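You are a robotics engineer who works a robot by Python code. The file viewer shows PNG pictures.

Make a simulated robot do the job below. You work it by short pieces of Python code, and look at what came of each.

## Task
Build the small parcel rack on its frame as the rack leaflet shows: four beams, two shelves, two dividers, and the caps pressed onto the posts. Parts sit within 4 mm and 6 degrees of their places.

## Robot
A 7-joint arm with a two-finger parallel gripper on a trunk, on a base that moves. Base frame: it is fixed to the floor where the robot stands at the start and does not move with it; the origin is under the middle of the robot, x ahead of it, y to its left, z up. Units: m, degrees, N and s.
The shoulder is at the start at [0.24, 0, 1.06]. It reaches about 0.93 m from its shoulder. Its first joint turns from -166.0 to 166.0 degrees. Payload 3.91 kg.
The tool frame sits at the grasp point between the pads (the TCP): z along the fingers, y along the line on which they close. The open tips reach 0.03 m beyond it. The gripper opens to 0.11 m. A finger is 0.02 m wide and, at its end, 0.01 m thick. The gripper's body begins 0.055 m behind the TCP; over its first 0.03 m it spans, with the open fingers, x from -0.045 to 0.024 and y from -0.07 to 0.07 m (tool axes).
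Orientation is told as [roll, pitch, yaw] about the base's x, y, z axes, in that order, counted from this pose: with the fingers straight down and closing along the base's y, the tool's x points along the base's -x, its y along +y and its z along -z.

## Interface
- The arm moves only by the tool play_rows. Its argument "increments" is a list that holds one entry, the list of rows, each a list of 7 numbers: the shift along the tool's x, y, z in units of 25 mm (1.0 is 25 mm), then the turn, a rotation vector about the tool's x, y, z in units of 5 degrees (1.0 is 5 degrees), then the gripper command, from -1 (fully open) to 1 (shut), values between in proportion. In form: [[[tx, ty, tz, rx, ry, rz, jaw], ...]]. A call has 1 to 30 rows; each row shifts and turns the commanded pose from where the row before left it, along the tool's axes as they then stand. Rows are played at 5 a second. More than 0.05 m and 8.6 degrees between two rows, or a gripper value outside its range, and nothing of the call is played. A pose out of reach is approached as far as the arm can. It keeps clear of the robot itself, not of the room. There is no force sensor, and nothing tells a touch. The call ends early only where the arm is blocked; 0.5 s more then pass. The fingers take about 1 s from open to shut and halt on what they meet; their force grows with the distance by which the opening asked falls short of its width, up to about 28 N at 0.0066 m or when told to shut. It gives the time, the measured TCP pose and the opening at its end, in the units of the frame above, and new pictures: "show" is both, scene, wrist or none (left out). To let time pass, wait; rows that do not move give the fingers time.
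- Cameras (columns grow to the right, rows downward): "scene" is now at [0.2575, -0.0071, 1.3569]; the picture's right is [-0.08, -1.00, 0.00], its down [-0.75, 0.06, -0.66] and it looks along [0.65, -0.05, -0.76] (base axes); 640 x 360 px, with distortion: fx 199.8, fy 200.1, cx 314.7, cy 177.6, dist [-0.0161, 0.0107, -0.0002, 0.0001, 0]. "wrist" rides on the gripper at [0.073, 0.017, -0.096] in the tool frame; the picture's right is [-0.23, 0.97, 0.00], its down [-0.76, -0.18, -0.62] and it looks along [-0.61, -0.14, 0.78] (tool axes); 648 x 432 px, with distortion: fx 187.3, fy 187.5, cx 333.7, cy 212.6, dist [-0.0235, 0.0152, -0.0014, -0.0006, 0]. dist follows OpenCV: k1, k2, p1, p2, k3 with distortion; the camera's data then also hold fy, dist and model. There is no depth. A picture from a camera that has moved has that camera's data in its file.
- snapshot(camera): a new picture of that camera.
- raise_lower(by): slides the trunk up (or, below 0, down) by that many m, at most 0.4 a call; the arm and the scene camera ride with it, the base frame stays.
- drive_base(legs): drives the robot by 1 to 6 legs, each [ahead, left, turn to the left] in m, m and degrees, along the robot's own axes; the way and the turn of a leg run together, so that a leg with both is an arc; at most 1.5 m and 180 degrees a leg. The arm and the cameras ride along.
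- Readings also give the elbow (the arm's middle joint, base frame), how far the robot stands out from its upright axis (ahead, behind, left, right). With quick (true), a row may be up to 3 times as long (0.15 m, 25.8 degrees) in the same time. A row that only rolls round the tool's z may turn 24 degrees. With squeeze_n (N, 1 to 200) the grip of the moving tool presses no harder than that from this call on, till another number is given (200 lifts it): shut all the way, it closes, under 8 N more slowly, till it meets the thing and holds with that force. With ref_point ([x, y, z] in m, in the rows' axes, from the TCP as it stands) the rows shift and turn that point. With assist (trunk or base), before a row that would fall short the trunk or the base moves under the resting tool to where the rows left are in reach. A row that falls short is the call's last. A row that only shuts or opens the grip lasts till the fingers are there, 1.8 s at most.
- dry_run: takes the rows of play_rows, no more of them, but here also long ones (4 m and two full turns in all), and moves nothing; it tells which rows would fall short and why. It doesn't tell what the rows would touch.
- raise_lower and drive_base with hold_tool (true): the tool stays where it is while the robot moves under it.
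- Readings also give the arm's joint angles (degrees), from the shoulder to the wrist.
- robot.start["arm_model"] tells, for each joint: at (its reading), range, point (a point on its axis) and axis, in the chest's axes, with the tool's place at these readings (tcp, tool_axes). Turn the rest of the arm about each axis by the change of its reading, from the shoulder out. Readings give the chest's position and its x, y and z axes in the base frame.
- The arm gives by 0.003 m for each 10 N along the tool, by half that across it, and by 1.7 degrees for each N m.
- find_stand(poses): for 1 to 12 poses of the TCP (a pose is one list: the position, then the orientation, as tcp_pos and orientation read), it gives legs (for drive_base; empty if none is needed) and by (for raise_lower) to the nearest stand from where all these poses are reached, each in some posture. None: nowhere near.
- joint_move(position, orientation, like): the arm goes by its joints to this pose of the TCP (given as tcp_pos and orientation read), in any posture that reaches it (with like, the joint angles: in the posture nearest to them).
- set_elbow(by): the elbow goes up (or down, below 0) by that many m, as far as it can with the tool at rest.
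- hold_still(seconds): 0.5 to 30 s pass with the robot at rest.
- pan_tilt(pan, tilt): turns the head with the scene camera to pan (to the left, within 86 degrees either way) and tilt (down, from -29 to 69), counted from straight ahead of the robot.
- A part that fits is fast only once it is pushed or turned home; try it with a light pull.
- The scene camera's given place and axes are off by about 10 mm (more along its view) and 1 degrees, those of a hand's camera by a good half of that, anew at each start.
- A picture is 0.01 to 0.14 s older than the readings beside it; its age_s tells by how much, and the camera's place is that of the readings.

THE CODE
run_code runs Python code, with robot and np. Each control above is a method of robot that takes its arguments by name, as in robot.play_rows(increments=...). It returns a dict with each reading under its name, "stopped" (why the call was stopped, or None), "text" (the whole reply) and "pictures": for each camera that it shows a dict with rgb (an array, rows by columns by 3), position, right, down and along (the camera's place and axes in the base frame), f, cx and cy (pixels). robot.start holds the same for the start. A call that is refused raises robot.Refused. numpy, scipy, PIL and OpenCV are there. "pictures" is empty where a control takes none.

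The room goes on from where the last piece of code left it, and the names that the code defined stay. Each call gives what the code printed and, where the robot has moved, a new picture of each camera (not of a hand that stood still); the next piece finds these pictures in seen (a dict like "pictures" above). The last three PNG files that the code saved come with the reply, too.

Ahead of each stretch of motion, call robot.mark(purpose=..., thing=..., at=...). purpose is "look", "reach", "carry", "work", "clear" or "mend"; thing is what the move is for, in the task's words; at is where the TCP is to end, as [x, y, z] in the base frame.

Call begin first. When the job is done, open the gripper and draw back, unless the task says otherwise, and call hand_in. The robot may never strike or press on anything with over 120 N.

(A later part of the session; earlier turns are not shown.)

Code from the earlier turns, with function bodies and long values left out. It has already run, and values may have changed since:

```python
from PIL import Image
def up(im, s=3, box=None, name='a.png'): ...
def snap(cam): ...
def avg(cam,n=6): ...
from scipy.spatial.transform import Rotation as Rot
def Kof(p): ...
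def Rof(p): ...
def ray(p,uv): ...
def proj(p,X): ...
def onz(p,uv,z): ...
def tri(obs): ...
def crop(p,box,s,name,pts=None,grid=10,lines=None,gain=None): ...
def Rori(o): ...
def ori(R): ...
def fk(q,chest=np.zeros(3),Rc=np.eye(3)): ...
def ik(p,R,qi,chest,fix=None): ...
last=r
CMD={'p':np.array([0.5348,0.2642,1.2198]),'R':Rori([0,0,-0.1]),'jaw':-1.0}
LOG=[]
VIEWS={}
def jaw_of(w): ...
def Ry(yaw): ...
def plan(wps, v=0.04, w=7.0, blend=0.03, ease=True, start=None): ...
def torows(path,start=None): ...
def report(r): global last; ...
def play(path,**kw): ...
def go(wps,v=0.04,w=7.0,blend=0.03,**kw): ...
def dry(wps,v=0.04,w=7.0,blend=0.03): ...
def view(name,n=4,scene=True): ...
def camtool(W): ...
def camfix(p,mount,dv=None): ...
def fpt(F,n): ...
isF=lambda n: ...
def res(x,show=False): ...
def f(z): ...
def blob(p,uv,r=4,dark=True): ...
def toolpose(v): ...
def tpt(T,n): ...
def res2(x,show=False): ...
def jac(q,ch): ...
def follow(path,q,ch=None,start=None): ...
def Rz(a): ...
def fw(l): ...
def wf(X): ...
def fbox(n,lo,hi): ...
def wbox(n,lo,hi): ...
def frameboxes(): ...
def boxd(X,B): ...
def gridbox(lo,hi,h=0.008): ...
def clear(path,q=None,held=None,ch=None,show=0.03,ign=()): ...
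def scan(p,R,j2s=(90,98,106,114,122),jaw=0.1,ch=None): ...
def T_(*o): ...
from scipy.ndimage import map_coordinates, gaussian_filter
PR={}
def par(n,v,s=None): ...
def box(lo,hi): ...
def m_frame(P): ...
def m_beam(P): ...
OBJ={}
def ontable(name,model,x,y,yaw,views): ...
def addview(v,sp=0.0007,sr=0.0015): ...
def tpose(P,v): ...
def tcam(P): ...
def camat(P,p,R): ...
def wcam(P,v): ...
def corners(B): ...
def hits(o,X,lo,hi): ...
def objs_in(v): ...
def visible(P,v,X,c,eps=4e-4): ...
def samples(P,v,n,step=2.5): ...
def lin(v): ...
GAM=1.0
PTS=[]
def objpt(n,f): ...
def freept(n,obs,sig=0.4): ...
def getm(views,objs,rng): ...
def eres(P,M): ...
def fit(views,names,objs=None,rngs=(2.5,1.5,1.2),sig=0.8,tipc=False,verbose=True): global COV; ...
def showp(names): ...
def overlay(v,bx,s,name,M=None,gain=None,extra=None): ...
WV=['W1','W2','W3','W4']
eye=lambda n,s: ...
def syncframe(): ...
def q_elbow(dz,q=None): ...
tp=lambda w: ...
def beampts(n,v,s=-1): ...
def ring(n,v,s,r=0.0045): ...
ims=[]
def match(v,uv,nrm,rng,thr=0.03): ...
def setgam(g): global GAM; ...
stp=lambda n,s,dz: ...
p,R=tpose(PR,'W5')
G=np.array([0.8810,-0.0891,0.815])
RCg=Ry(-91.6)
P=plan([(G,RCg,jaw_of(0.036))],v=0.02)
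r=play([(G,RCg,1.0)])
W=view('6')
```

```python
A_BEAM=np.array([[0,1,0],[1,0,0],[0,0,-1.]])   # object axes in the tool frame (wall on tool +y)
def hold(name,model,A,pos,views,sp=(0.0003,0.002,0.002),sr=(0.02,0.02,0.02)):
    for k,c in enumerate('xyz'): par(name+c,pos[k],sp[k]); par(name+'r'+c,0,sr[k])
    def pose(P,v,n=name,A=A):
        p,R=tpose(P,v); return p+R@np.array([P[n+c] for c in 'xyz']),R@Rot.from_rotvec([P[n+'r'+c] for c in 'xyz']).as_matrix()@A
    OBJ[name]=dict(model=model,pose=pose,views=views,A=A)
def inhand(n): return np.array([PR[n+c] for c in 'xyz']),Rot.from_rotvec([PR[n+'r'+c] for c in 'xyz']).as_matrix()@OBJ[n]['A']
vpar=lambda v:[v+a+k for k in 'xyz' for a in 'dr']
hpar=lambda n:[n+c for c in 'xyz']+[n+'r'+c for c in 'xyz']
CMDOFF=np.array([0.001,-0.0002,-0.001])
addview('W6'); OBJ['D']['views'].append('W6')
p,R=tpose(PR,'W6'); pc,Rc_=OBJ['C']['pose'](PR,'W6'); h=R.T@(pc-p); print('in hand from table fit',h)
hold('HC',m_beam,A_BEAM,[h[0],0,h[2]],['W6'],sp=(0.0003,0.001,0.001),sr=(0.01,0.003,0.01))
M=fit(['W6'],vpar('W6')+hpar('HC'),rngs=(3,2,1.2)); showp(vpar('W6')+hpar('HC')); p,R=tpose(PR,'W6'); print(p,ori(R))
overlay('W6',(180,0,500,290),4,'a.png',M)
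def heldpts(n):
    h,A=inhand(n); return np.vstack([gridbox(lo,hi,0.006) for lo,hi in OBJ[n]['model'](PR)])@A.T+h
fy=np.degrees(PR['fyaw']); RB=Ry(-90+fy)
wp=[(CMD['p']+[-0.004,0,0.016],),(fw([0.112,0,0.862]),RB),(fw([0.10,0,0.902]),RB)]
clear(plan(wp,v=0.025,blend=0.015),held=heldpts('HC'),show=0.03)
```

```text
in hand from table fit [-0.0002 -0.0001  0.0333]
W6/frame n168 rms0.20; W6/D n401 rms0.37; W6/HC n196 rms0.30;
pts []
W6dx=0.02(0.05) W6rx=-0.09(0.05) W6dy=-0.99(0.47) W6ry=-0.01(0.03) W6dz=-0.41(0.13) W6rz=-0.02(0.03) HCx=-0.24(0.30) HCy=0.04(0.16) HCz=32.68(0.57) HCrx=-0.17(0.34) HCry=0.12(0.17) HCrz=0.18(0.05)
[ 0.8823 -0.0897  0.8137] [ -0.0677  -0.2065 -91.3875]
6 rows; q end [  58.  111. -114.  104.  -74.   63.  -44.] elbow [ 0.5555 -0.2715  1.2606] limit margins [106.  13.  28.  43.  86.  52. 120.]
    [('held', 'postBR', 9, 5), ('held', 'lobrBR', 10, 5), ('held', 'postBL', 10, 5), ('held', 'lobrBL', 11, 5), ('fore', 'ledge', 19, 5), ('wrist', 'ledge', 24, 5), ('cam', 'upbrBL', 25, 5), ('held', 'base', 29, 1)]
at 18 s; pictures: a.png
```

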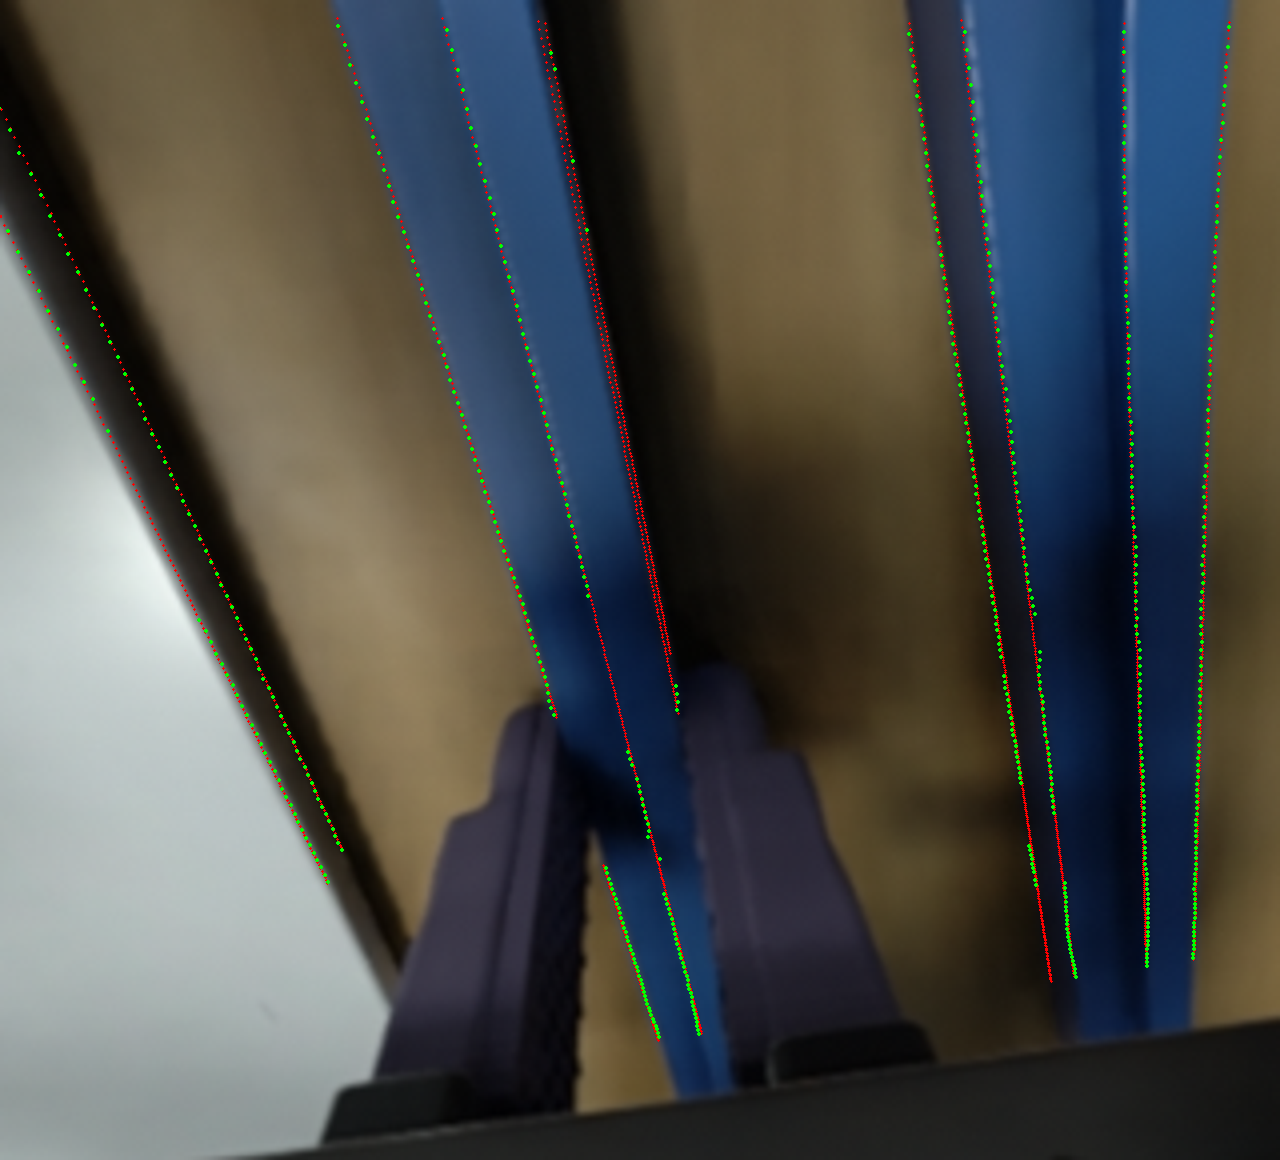

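```python
CMDOFF=np.array([0.0011,-0.0002,-0.0012])
robot.mark(purpose="carry", thing="lower rear beam", at=list(fw([0.07,0,0.88])))
RB=Ry(-90+fy+0.1)
wp=[(CMD['p']+[-0.004,0,0.016],),(fw([0.112,0,0.862])-CMDOFF,RB),(fw([0.098,0,0.903])-CMDOFF,RB)]
go(wp,v=0.025,blend=0.015)
W=view('7'); addview('W7'); OBJ['D']['views'].append('W7'); OBJ['HC']['views'].append('W7')
M=fit(['W7'],vpar('W7'),objs=['frame','D'],rngs=(3,2,1.2)); showp(vpar('W7'))
def where(n,v):
    p,R=OBJ[n]['pose'](PR,v); l=wf(p); e=np.degrees(Rot.from_matrix(Rz(PR['fyaw']).T@R).as_euler('xyz')); print(n,v,'in frame mm',np.round(l*1000,1),'deg',np.round(e,2)); return l,e
M=fit(['W7'],vpar('W7')+hpar('HC'),rngs=(2,1.2)); showp(vpar('W7')+hpar('HC')); where('HC','W7')
overlay('W7',(100,0,560,300),4,'a.png',M); crop(VIEWS['S7'],(245,125,405,240),10,'b.png')
```

```text
t 20.0 tcp [0.829, -0.0944, 0.905] [-0.1, -0.3, -97.0] grip 0.0 err mm [ 1.  -0.3  0.8] deg [-0.29  0.14 -0.04] stopped None
   q [58.5, 108.4, -111.3, 104.8, -76.2, 65.7, -43.5] elbow [0.5512, -0.28, 1.2497] chest [0.2446, -0.0006, 1.1483]
W7/frame n215 rms0.19; W7/D n492 rms0.18;
pts []
W7dx=-0.79(0.22) W7rx=-0.02(0.04) W7dy=1.24(0.23) W7ry=-0.08(0.06) W7dz=-0.23(0.12) W7rz=0.04(0.03)
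W7/frame n215 rms0.19; W7/D n492 rms0.18; W7/HC n8 rms0.57;
pts []
W7dx=-0.79(0.22) W7rx=-0.02(0.04) W7dy=1.24(0.23) W7ry=-0.08(0.06) W7dz=-0.23(0.12) W7rz=0.04(0.03) HCx=-0.24(0.30) HCy=0.88(0.30) HCz=33.53(0.97) HCrx=0.24(0.54) HCry=0.00(0.17) HCrz=-0.85(0.30)
HC W7 in frame mm [ 97.5   0.9 870.4] deg [-0.19  0.28  1.09]
at 20 s; pictures: scene, wrist, a.png, b.png
```

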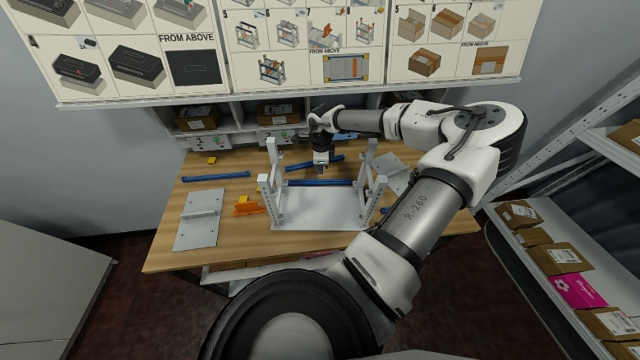

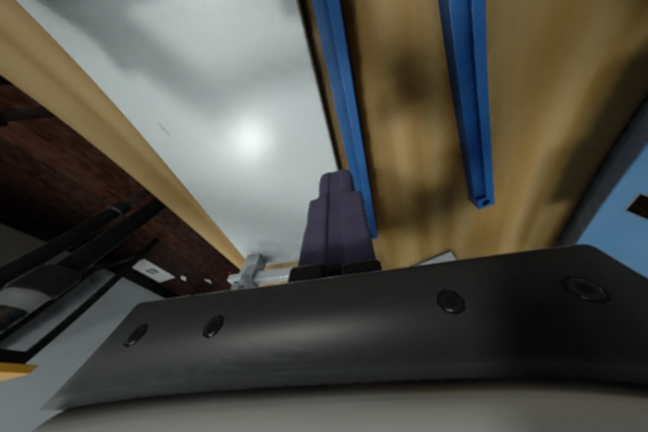

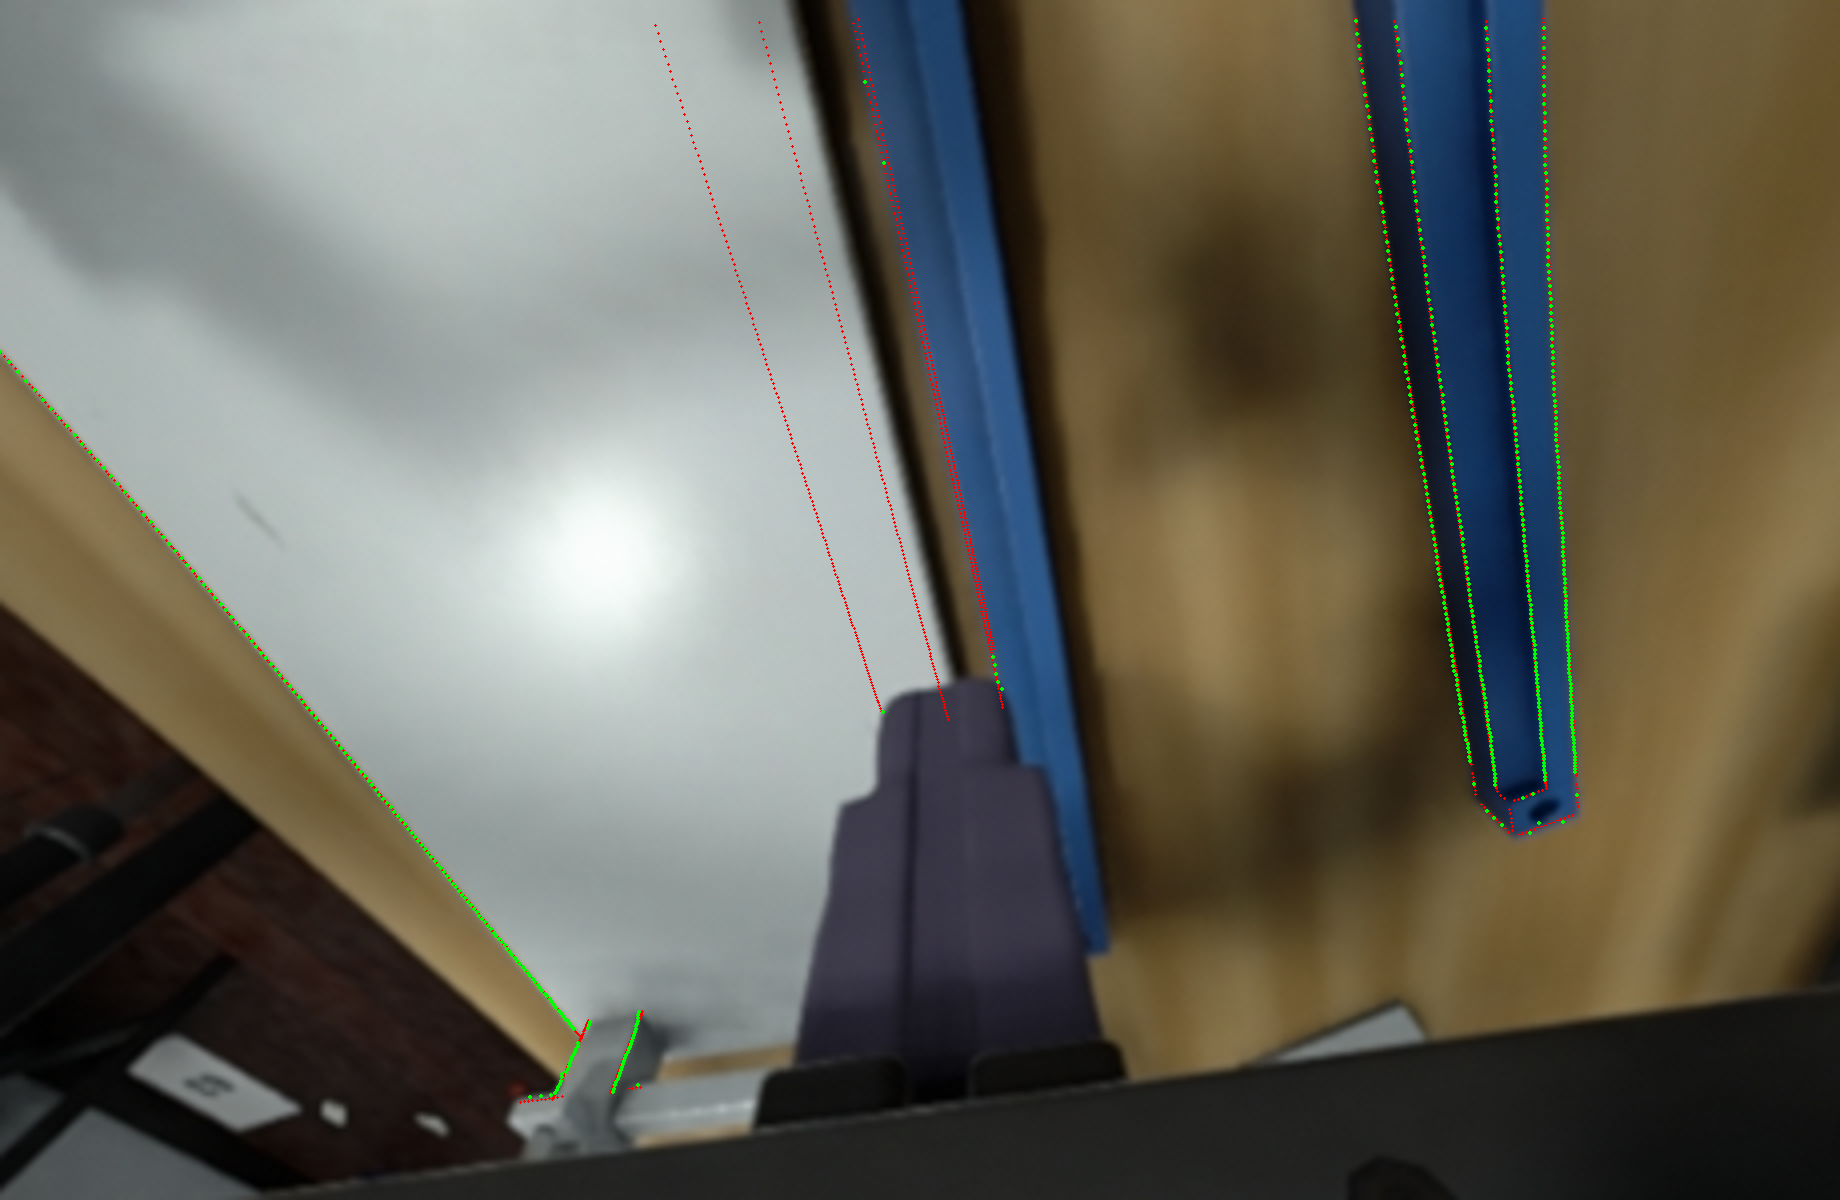

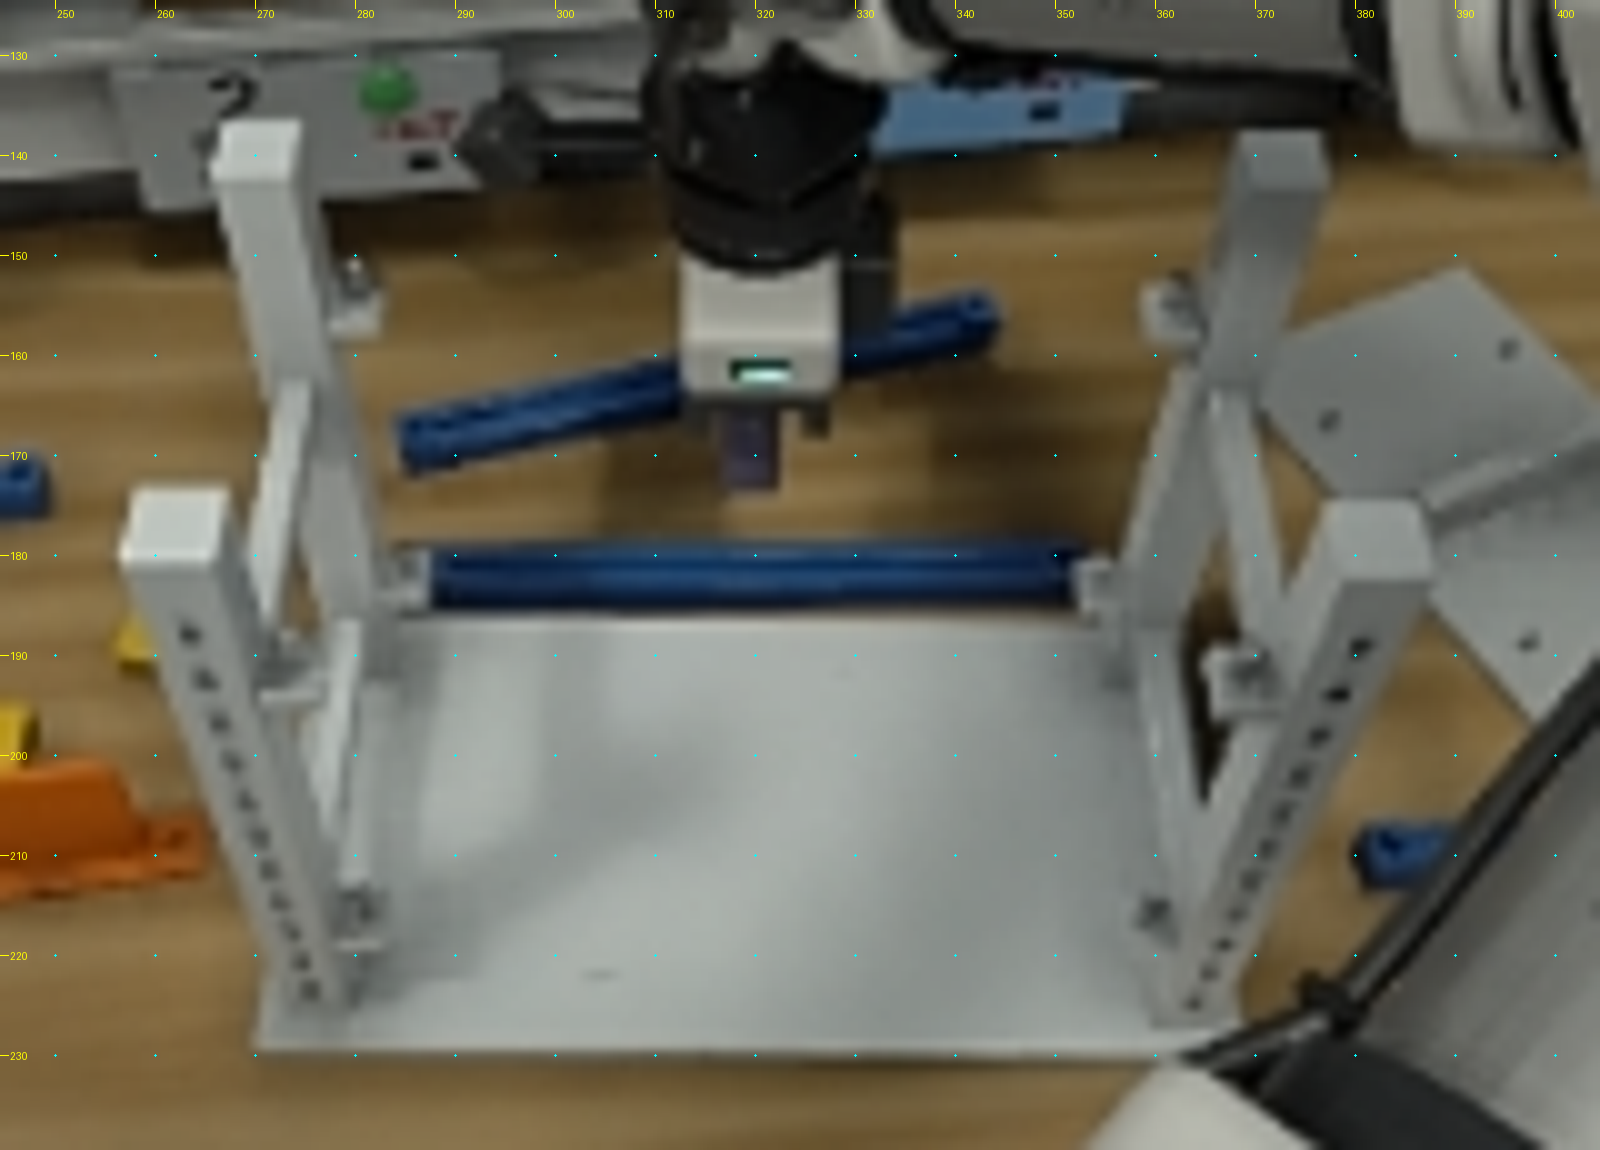

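```python
OBJ['HC']['views'].remove('W7')
c=fw([0.108,0,0]); ontable('C2',m_beam,c[0],c[1],-7,['W7'])
M=fit(['W7'],vpar('W7')+['C2x','C2y','C2yaw'],rngs=(6,4,2,1.2)); showp(vpar('W7')+['C2x','C2y','C2yaw']); where('C2','W7')
overlay('W7',(270,0,420,260),5,'a.png',M)
crop(VIEWS['W6'],(270,140,420,290),8,'b.png',gain=(0,130))
crop(VIEWS['W7'],(270,140,420,290),8,'c.png',gain=(0,170))
st={'p':LOG[-2]['p'],'R':LOG[-2]['R'],'jaw':1.0}
for p,R,j in plan([(st['p']+[-0.004,0,0.016],),(fw([0.112,0,0.862])-CMDOFF,RB),(fw([0.098,0,0.903])-CMDOFF,RB)],v=0.025,blend=0.015,start=st): print(wf(p),ori(R),j)
```

```text
W7/frame n215 rms0.19; W7/D n493 rms0.18; W7/C2 n191 rms0.17;
pts []
W7dx=-0.77(0.22) W7rx=-0.03(0.04) W7dy=1.26(0.23) W7ry=-0.07(0.06) W7dz=-0.25(0.12) W7rz=0.04(0.03) C2x=843.52(2.00) C2y=-96.35(19.84) C2yaw=-5.76(0.09)
C2 W7 in frame mm [112.5  -0.2 780.7] deg [0.  0.  1.3]
[0.1457 0.0111 0.8263] [  0.    0.  -91.6] 1.0
[0.1327 0.0072 0.8425] [  0.       0.     -93.5162] 1.0
[0.1178 0.0024 0.857 ] [  0.       0.     -95.9332] 1.0
[0.1069 0.0001 0.875 ] [  0.       0.     -96.9636] 1.0
[0.1    0.0001 0.8951] [  0.       0.     -96.9636] 1.0
[0.0969 0.0001 0.9042] [  0.       0.     -96.9636] 1.0
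at 20 s; pictures: a.png, b.png, c.png
```

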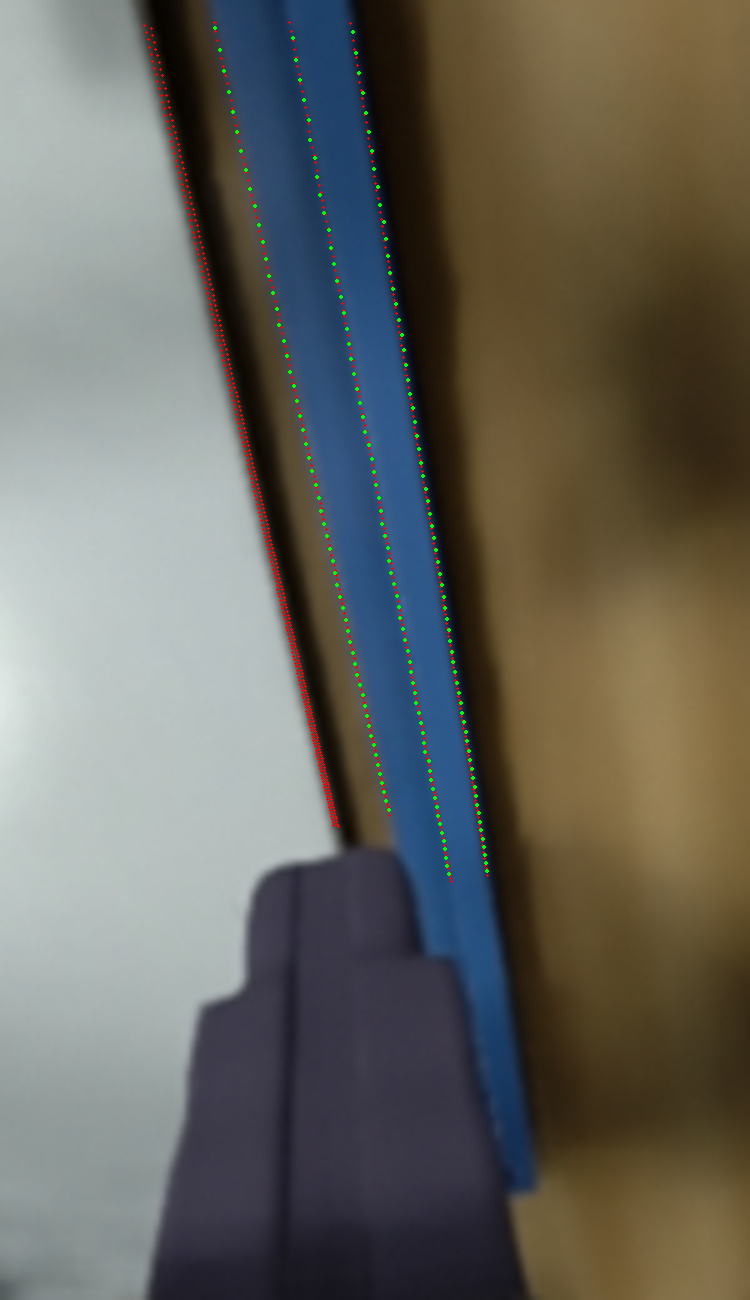

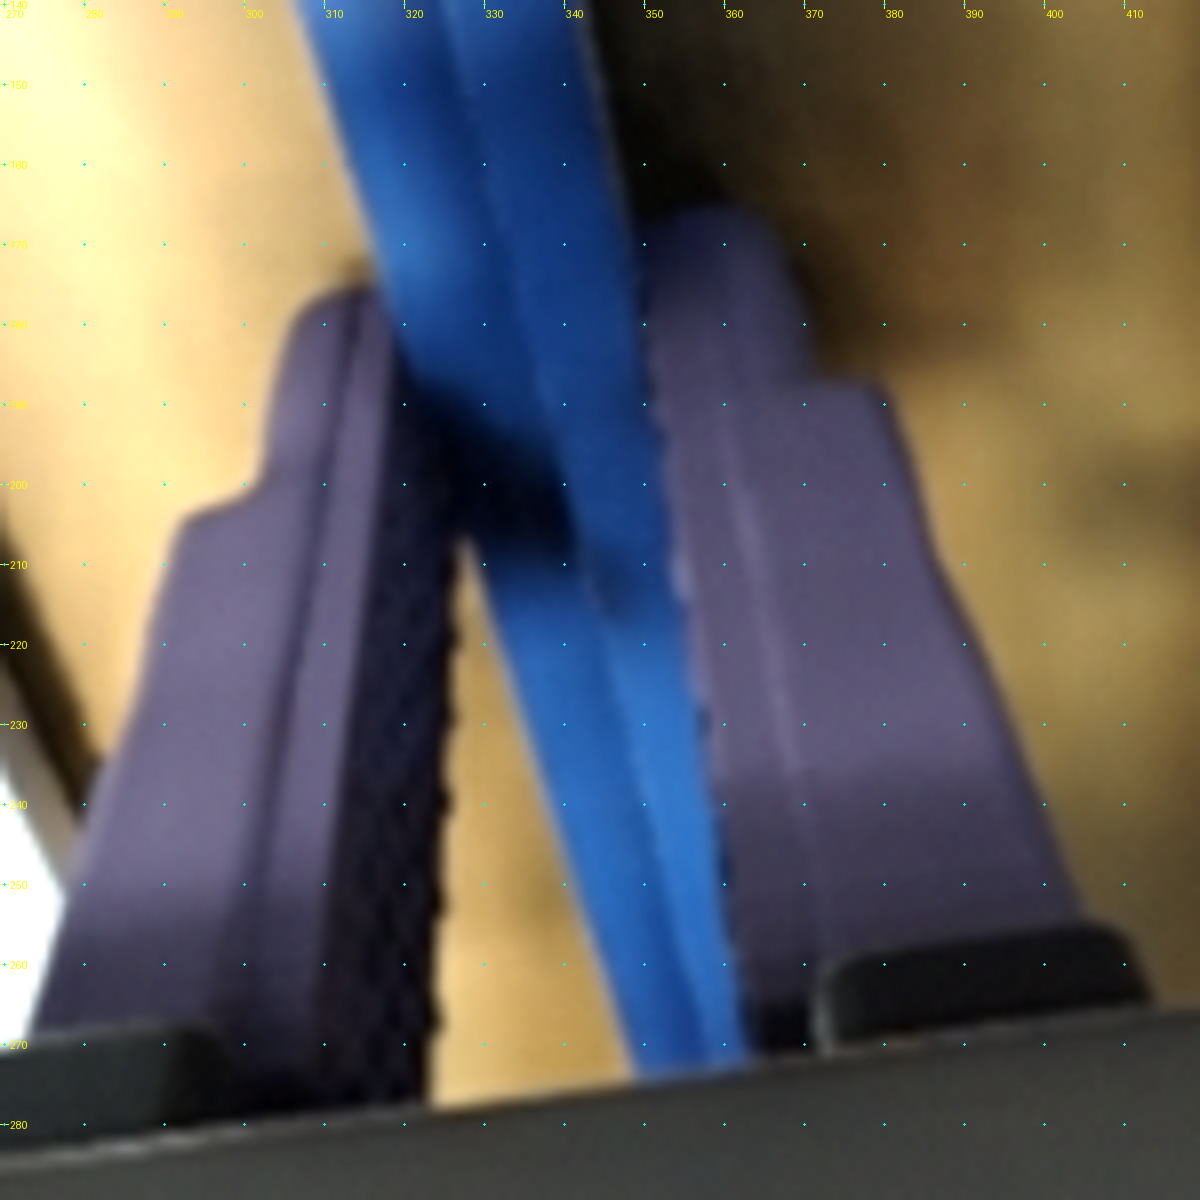

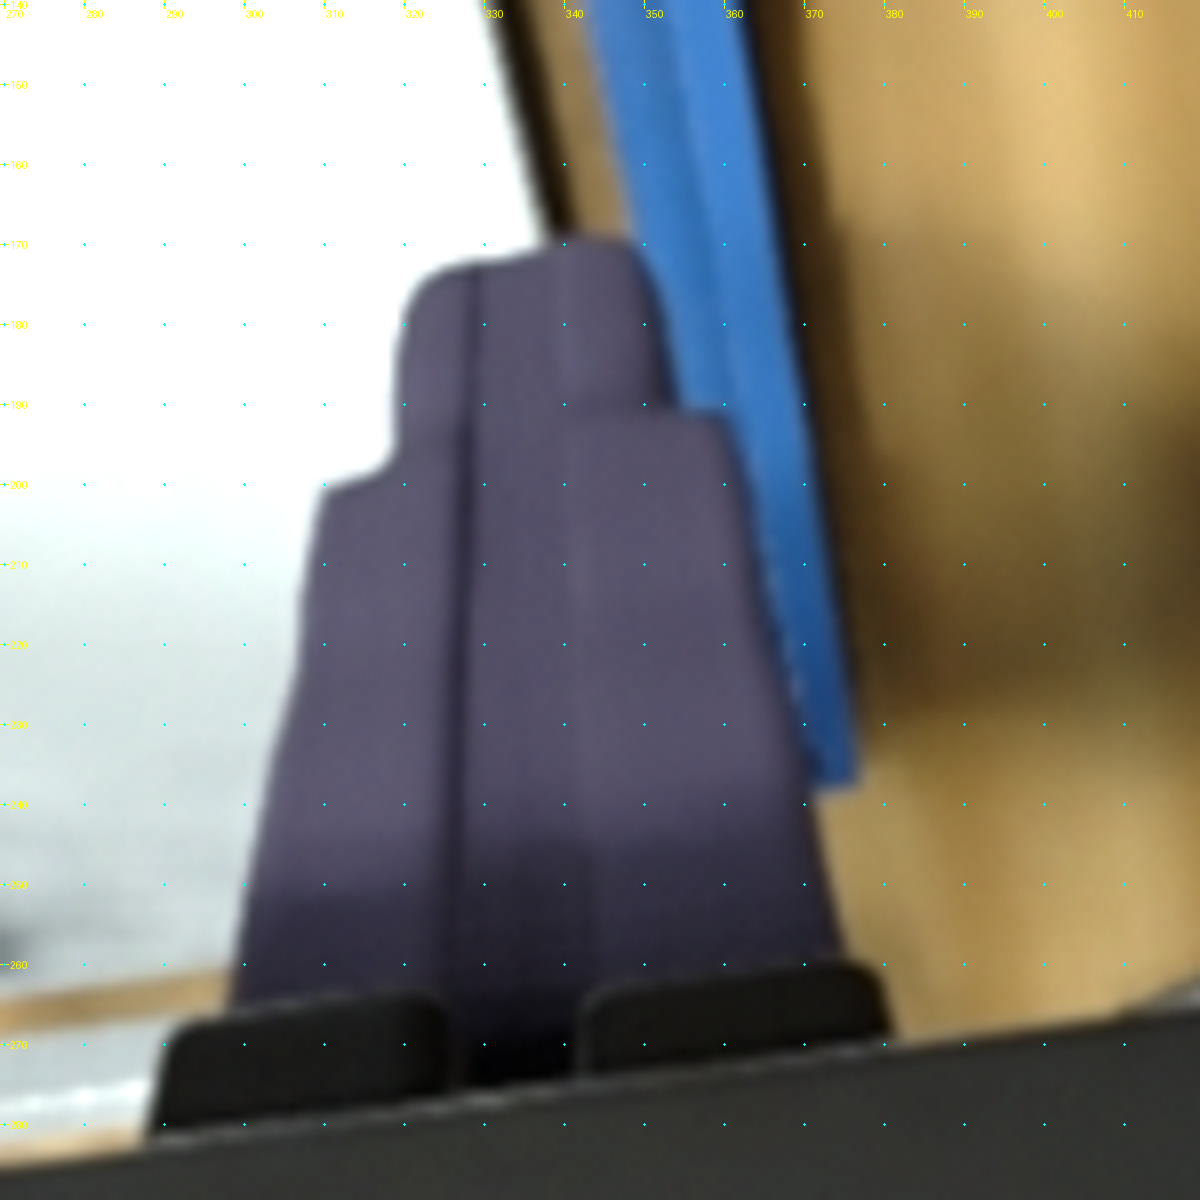

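```python
def setjaw(path,w,k=0):
    j=jaw_of(w); return [(p,R,(j if i>=k else CMD['jaw'])) for i,(p,R,_) in enumerate(path)]
Rg=Ry(-90+fy+0.6)
robot.mark(purpose="mend", thing="lower rear beam", at=list(fw([0.1207,0,0.811])))
P=setjaw(plan([(fw([0.1207,0,0.858])-CMDOFF,Rg)],v=0.02),0.036); clear(P,show=0.03); play(P)
W=view('8'); addview('W8'); OBJ['D']['views'].append('W8'); OBJ['C2']['views'].append('W8')
M=fit(['W7','W8'],vpar('W7')+vpar('W8')+['C2x','C2y','C2yaw'],rngs=(3,2,1.2)); showp(vpar('W8')+['C2x','C2y','C2yaw']); where('C2','W8')
p,R=tpose(PR,'W8'); print(wf(p),ori(R),p-CMD['p'])
v='W8'; overlay(v,(220,0,520,290),4,'a.png',M,extra=p+tp(last['grip_width']/2)@R.T)
crop(VIEWS[v],(325,240,375,285),24,'b.png',pts=proj(wcam(PR,v),beampts('C2',v,-1)),lines=[ring('C2',v,-1)],gain=(0,150),grid=5)
crop(VIEWS['W7'],(355,215,395,250),24,'c.png',pts=proj(wcam(PR,'W7'),beampts('C2','W7',-1)),gain=(0,150),grid=5)
```

```text
4 rows; q end [  55.  104. -115.   99.  -79.   64.  -45.] elbow [ 0.5733 -0.2716  1.2174] limit margins [106.  16.  32.  43.  85.  50. 127.]
    [('fore', 'ledge', 21, 0), ('cam', 'upbrBL', 25, 0), ('wrist', 'ledge', 26, 0)]
t 21.2 tcp [0.8523, -0.0978, 0.8587] [0.2, -0.2, -96.3] grip 0.0358 err mm [ 1.8 -0.9 -0.5] deg [-0.22 -0.18  0.16] stopped None
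   q [54.7, 103.3, -115.2, 98.6, -79.6, 63.6, -45.3] elbow [0.5725, -0.2707, 1.2188] chest [0.2445, -0.0007, 1.1483]
W7/frame n215 rms0.21; W7/D n494 rms0.20; W7/C2 n189 rms0.17; W8/frame n205 rms0.15; W8/D n553 rms0.26; W8/C2 n232 rms0.29;
pts []
W8dx=-0.28(0.08) W8rx=0.02(0.04) W8dy=0.04(0.33) W8ry=0.02(0.03) W8dz=-0.23(0.10) W8rz=0.01(0.03) C2x=843.65(0.61) C2y=-97.96(5.96) C2yaw=-5.78(0.05)
C2 W8 in frame mm [112.9  -1.8 780.7] deg [0.   0.   1.29]
[ 0.1207 -0.0003  0.858 ] [  0.1761  -0.1522 -96.2771] [ 0.001  -0.0005 -0.0012]
at 21 s; pictures: scene, wrist, a.png, b.png, c.png
```

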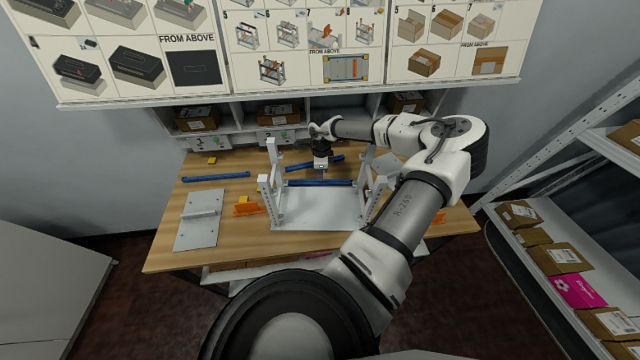

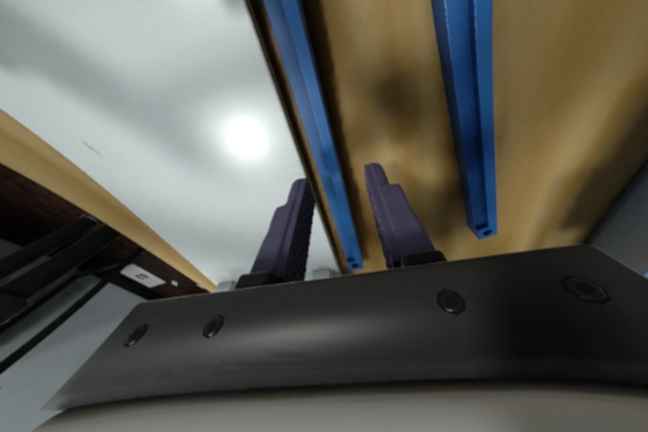

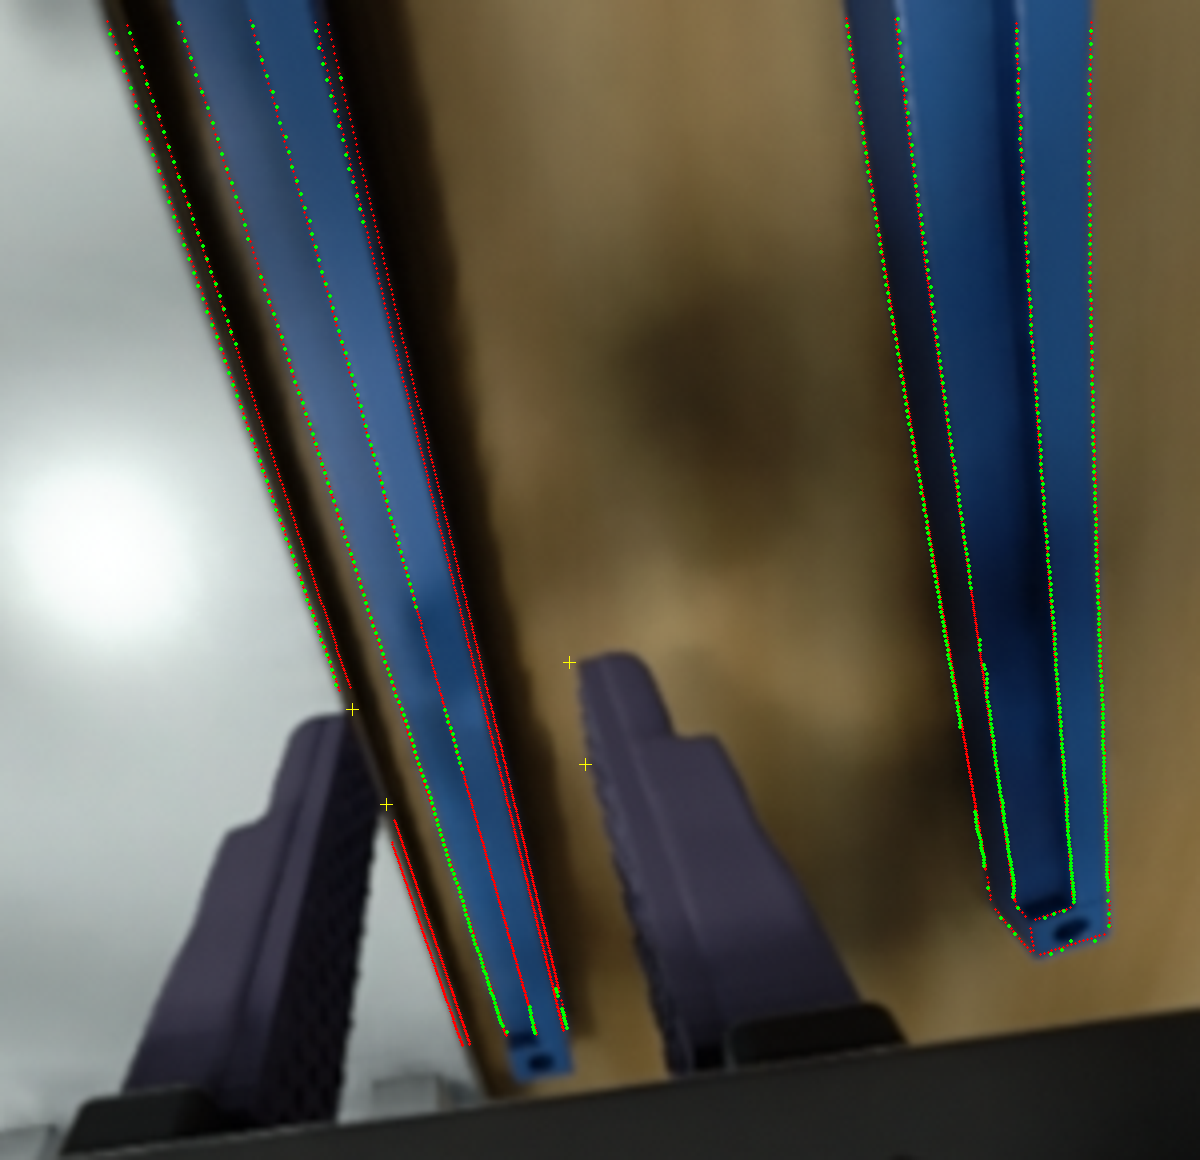

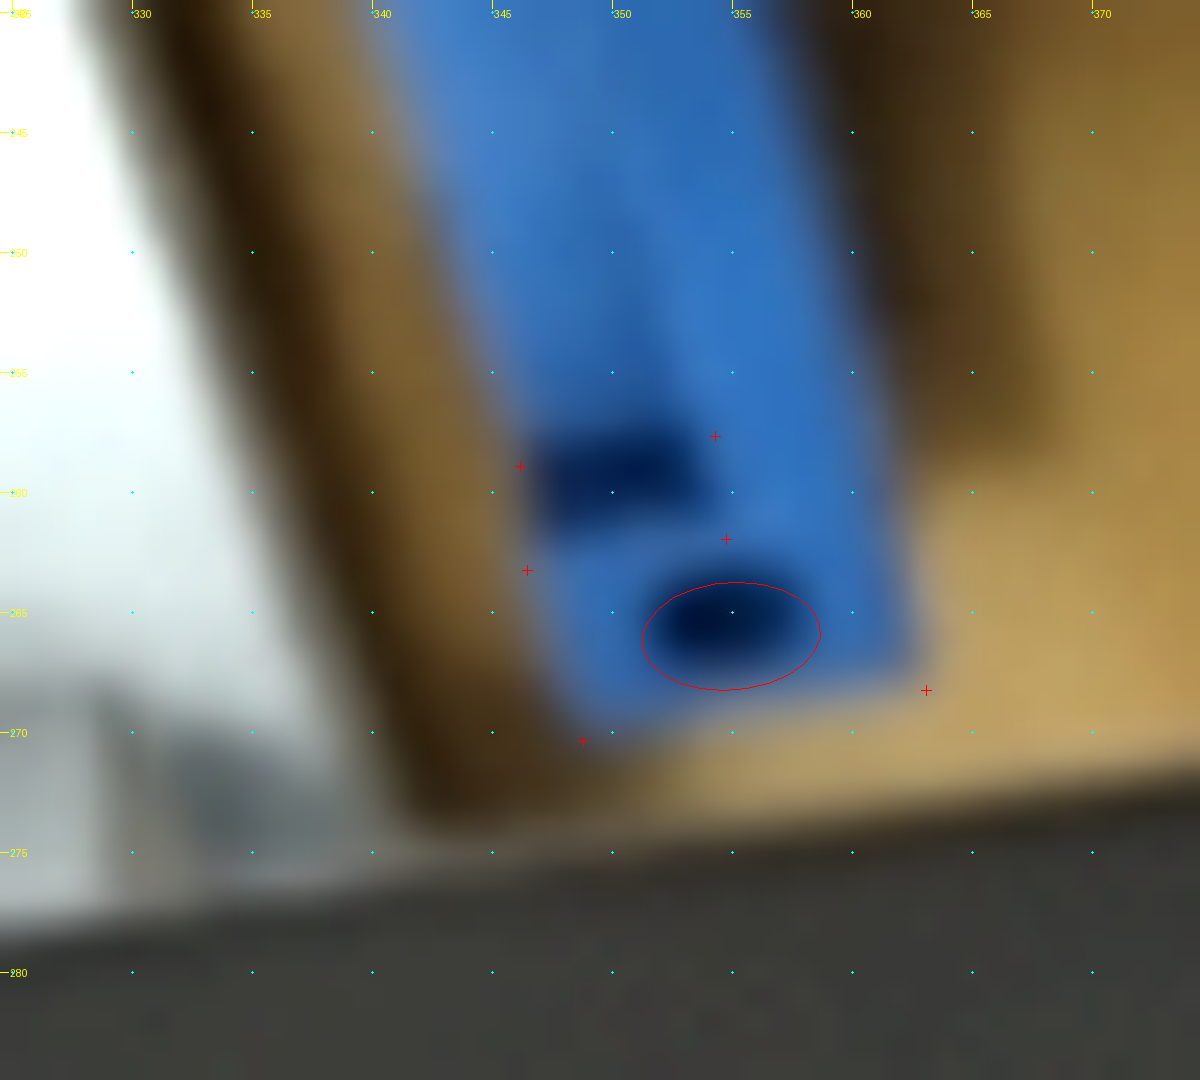

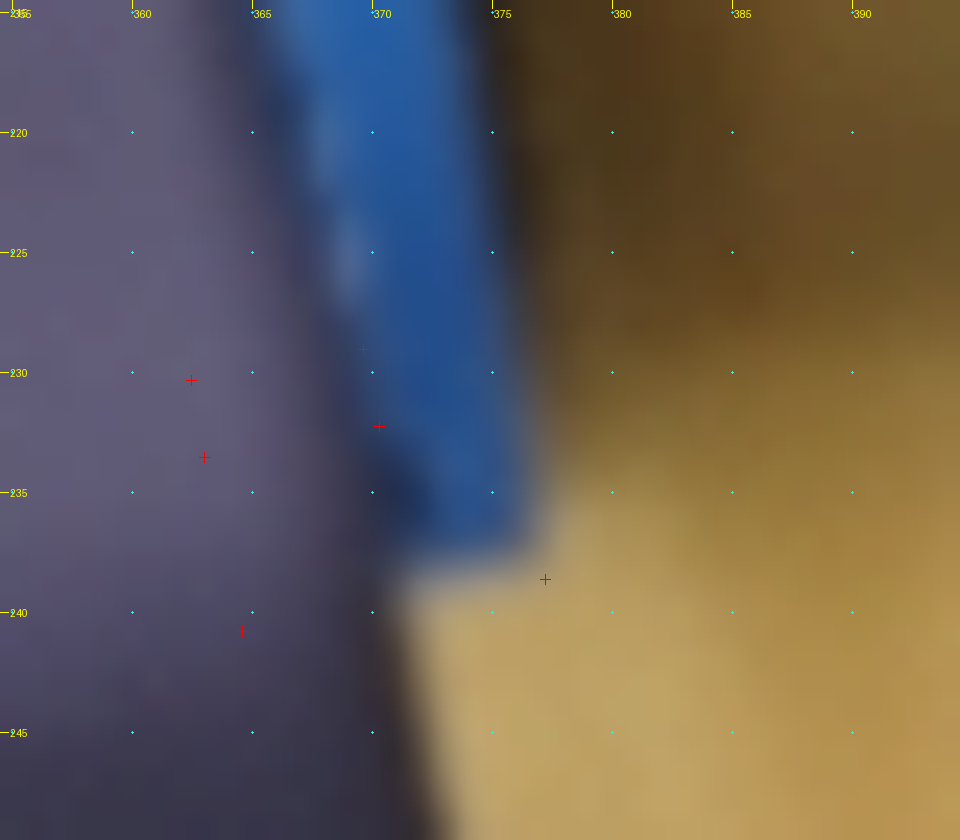

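```python
PTS.append(('W8',eye('C2',-1),(354.6,265.3),0.3)); PTS.append(('W8',stp('C2',-1,0.5),(350.2,259.5),0.3))
PTS.append(('W8',eye('D',-1),blob(VIEWS['W8'],(487.5,232),3),0.3)); PTS.append(('W7',eye('D',-1),blob(VIEWS['W7'],(485.7,202),3),0.3))
WV+=['W6','W7','W8']
PR['HCrz']=0.003;PR['HCy']=0;PR['HCz']=0.0327;PR['HCrx']=0
M=fit(WV,list(PR),tipc=True,rngs=(1.5,1.2)); showp([n for n in PR if n[0]!='W' or n[:2]=='W8']); syncframe(); where('C2','W8')
p,R=tpose(PR,'W8'); print(wf(p),ori(R),p-CMD['p'])
ims=[]
for v,w in (('W6',.0087),('W8',.0179),('W7',0)):
    L=[proj(tcam(PR),[[sx*.0097,sy*w,z] for z in (0.03,0.0,-0.03,-0.05)]) for sx in (1,-1) for sy in (1,-1)]
    crop(VIEWS[v],(290,155,385,280),7,'t.png',pts=proj(tcam(PR),tp(w)),lines=L,gain=(0,130),grid=0); ims.append(np.array(Image.open('t.png')))
Image.fromarray(np.hstack(ims)).save('a.png')
import os; os.remove('t.png')
```

```text
W1/frame n237 rms0.32; W2/frame n485 rms0.29; W2/C n40 rms0.23; W2/D n33 rms0.23; W3/frame n666 rms0.29; W3/C n106 rms0.21; W3/D n115 rms0.25; W4/frame n411 rms0.27; W4/C n267 rms0.30; W4/D n281 rms0.13; W5/frame n230 rms0.15; W5/C n246 rms0.27; W5/D n292 rms0.18; W6/frame n168 rms0.14; W6/D n407 rms0.27; W6/HC n204 rms0.33; W7/frame n215 rms0.17; W7/D n493 rms0.11; W7/C2 n187 rms0.22; W8/frame n205 rms0.13; W8/D n553 rms0.14; W8/C2 n228 rms0.27;
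pts [('W8', (np.float64(485.82), np.float64(232.6)), [1.3, -0.4])]
mx=-2.05(0.28) my=0.12(0.51) mz=19.50(0.93) mrx=0.44(0.04) mry=-0.18(0.08) mrz=0.12(0.09) df=1.00(0.99) fx=732.03(0.33) fy=-82.72(0.44) fyaw=-7.08(0.12) a=149.62(0.25) b=69.90(0.14) w=23.44(0.08) zt=1054.00(1.00) ba=171.29(1.51) bb=91.44(0.16) zb=790.51(0.97) ztab=781.03(0.97) z1=846.20(1.35) z2=991.89(1.08) bl=17.26(0.21) bw=20.21(0.40) bt=6.32(0.60) brw=11.64(0.14) brh=14.19(0.28) zr1=836.79(1.05) zr2=966.57(1.02) BL=270.99(0.99) BW=17.72(0.06) BH=20.49(0.12) Bstep=6.03(0.11) Bwall=7.70(0.04) Bend=15.23(0.53) Beye=128.75(0.39) thw=9.69(0.20) thy=55.80(0.46) tz=30.02(0.84) Cx=882.08(0.36) Cy=-89.13(0.69) Cyaw=-1.56(0.13) Dx=951.82(0.46) Dy=-90.28(0.78) Dyaw=10.13(0.12) netx=990.22(3.93) nety=-156.92(2.38) netz=897.30(3.72) btnx=989.95(2.30) btny=31.44(0.95) btnz=933.32(2.24) eBx=689.84(0.81) eBy=-313.32(2.23) eBz=800.63(2.74) HCx=-0.24(0.30) HCrx=-0.51(0.35) HCy=0.08(0.25) HCry=0.10(0.17) HCz=33.22(0.84) HCrz=0.20(0.13) C2x=844.08(0.34) C2y=-95.52(0.80) C2yaw=-5.82(0.13) W8dx=-0.14(0.31) W8rx=0.06(0.05) W8dy=0.22(0.42) W8ry=0.01(0.04) W8dz=-0.03(0.32) W8rz=-0.00(0.04)
C2 W8 in frame mm [112.8   1.1 781. ] deg [0.   0.   1.27]
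[0.1206 0.0003 0.8582] [  0.1824  -0.113  -96.2916] [ 0.0012 -0.0004 -0.001 ]
at 21 s; pictures: a.png
```

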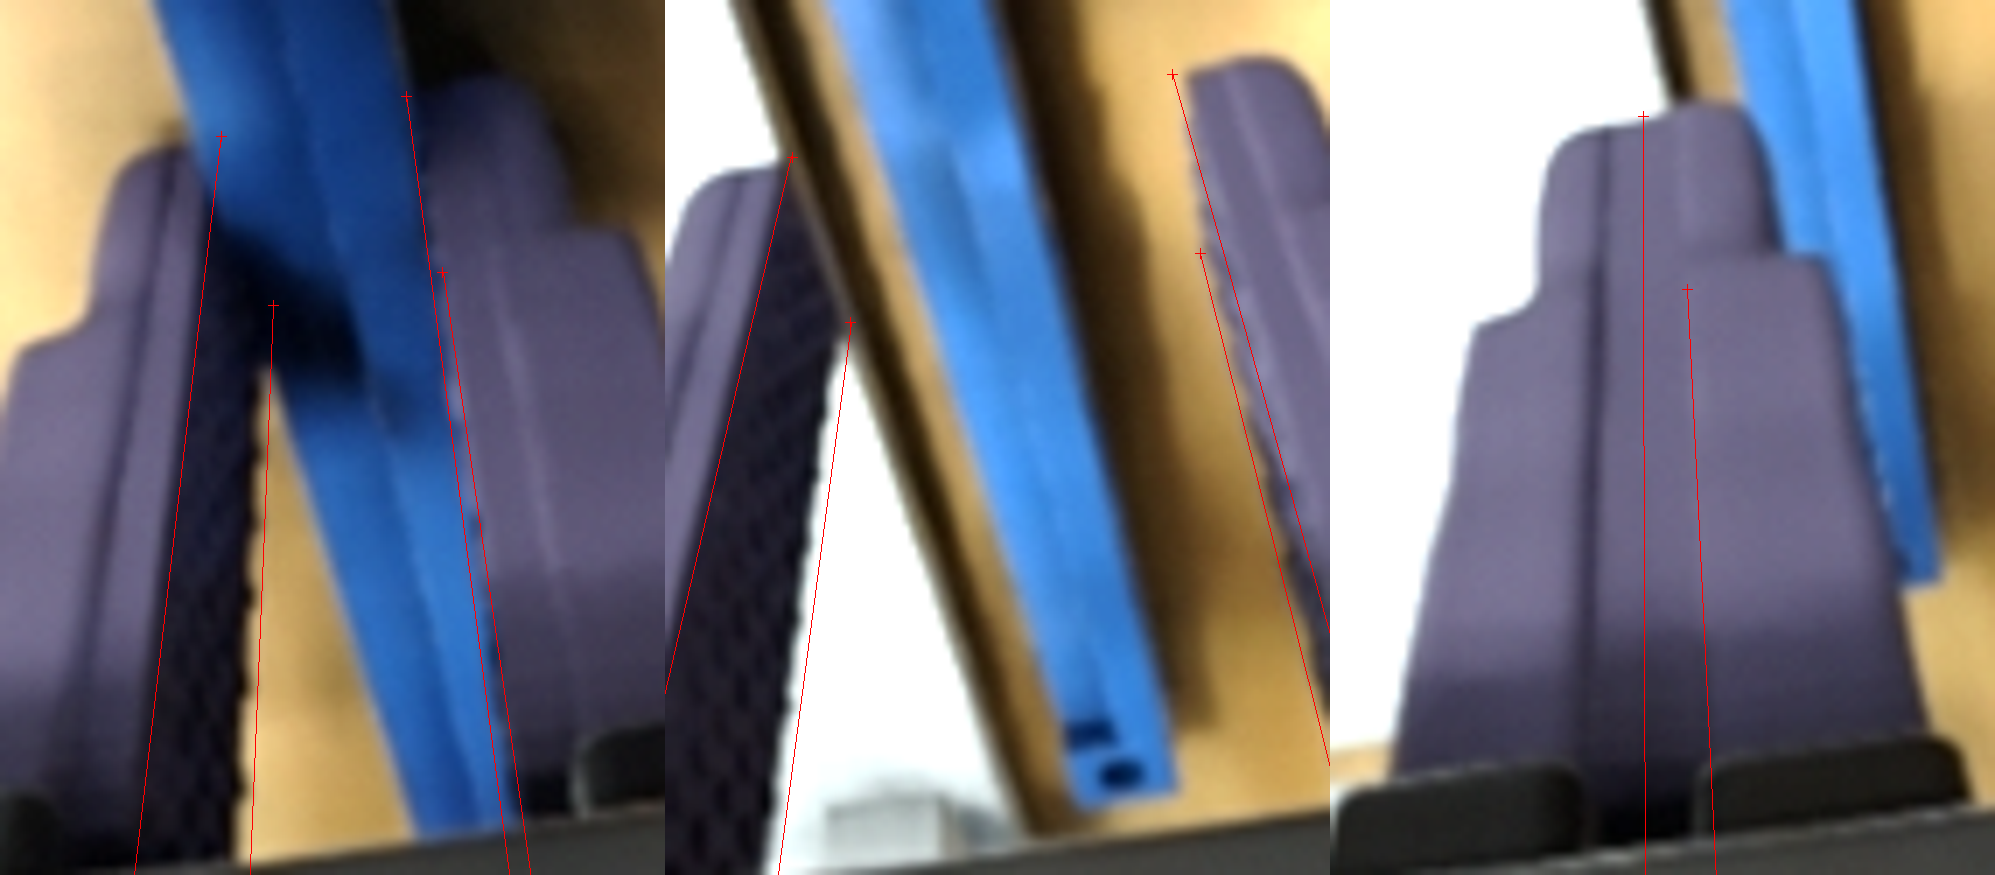

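```python
CMDOFF=np.array([0.0012,-0.0004,-0.001])
Rg=Ry(-90+fy+0.9)
play(plan([(fw([0.121,0.0011,0.8275])-CMDOFF,Rg)],v=0.02))
def look(name,objs,extra=(),rngs=(3,2,1.2),use=None):
    view(name); v='W'+name; addview(v)
    for n in objs: OBJ[n]['views'].append(v)
    M=fit([v],vpar(v)+list(extra),objs=use,rngs=rngs); showp(vpar(v)+list(extra)); p,R=tpose(PR,v)
    print('tool in frame mm',np.round(wf(p)*1000,1),'ori',np.round(ori(R),2),'minus cmd',np.round((p-CMD['p'])*1000,1)); return M
M=look('9',['D','C2'])
overlay('W9',(220,0,520,290),4,'a.png',M)
```

```text
t 22.2 tcp [0.8524, -0.0984, 0.829] [0.2, -0.2, -96.4] grip 0.0358 err mm [ 1.4 -2.2  0.5] deg [-0.22 -0.18 -0.24] stopped None
   q [53.6, 100.7, -117.5, 97.3, -82.0, 61.7, -44.6] elbow [0.5792, -0.269, 1.2004] chest [0.2445, -0.0007, 1.1483]
W9/frame n214 rms0.14; W9/D n491 rms0.22; W9/C2 n348 rms0.35;
pts []
W9dx=-0.70(0.05) W9rx=0.04(0.04) W9dy=0.22(0.42) W9ry=-0.09(0.03) W9dz=0.32(0.11) W9rz=0.03(0.02)
tool in frame mm [120.5   0.5 829.3] ori [  0.3   -0.13 -96.33] minus cmd [ 0.6 -0.9  0.8]
at 22 s; pictures: scene, wrist, a.png
```

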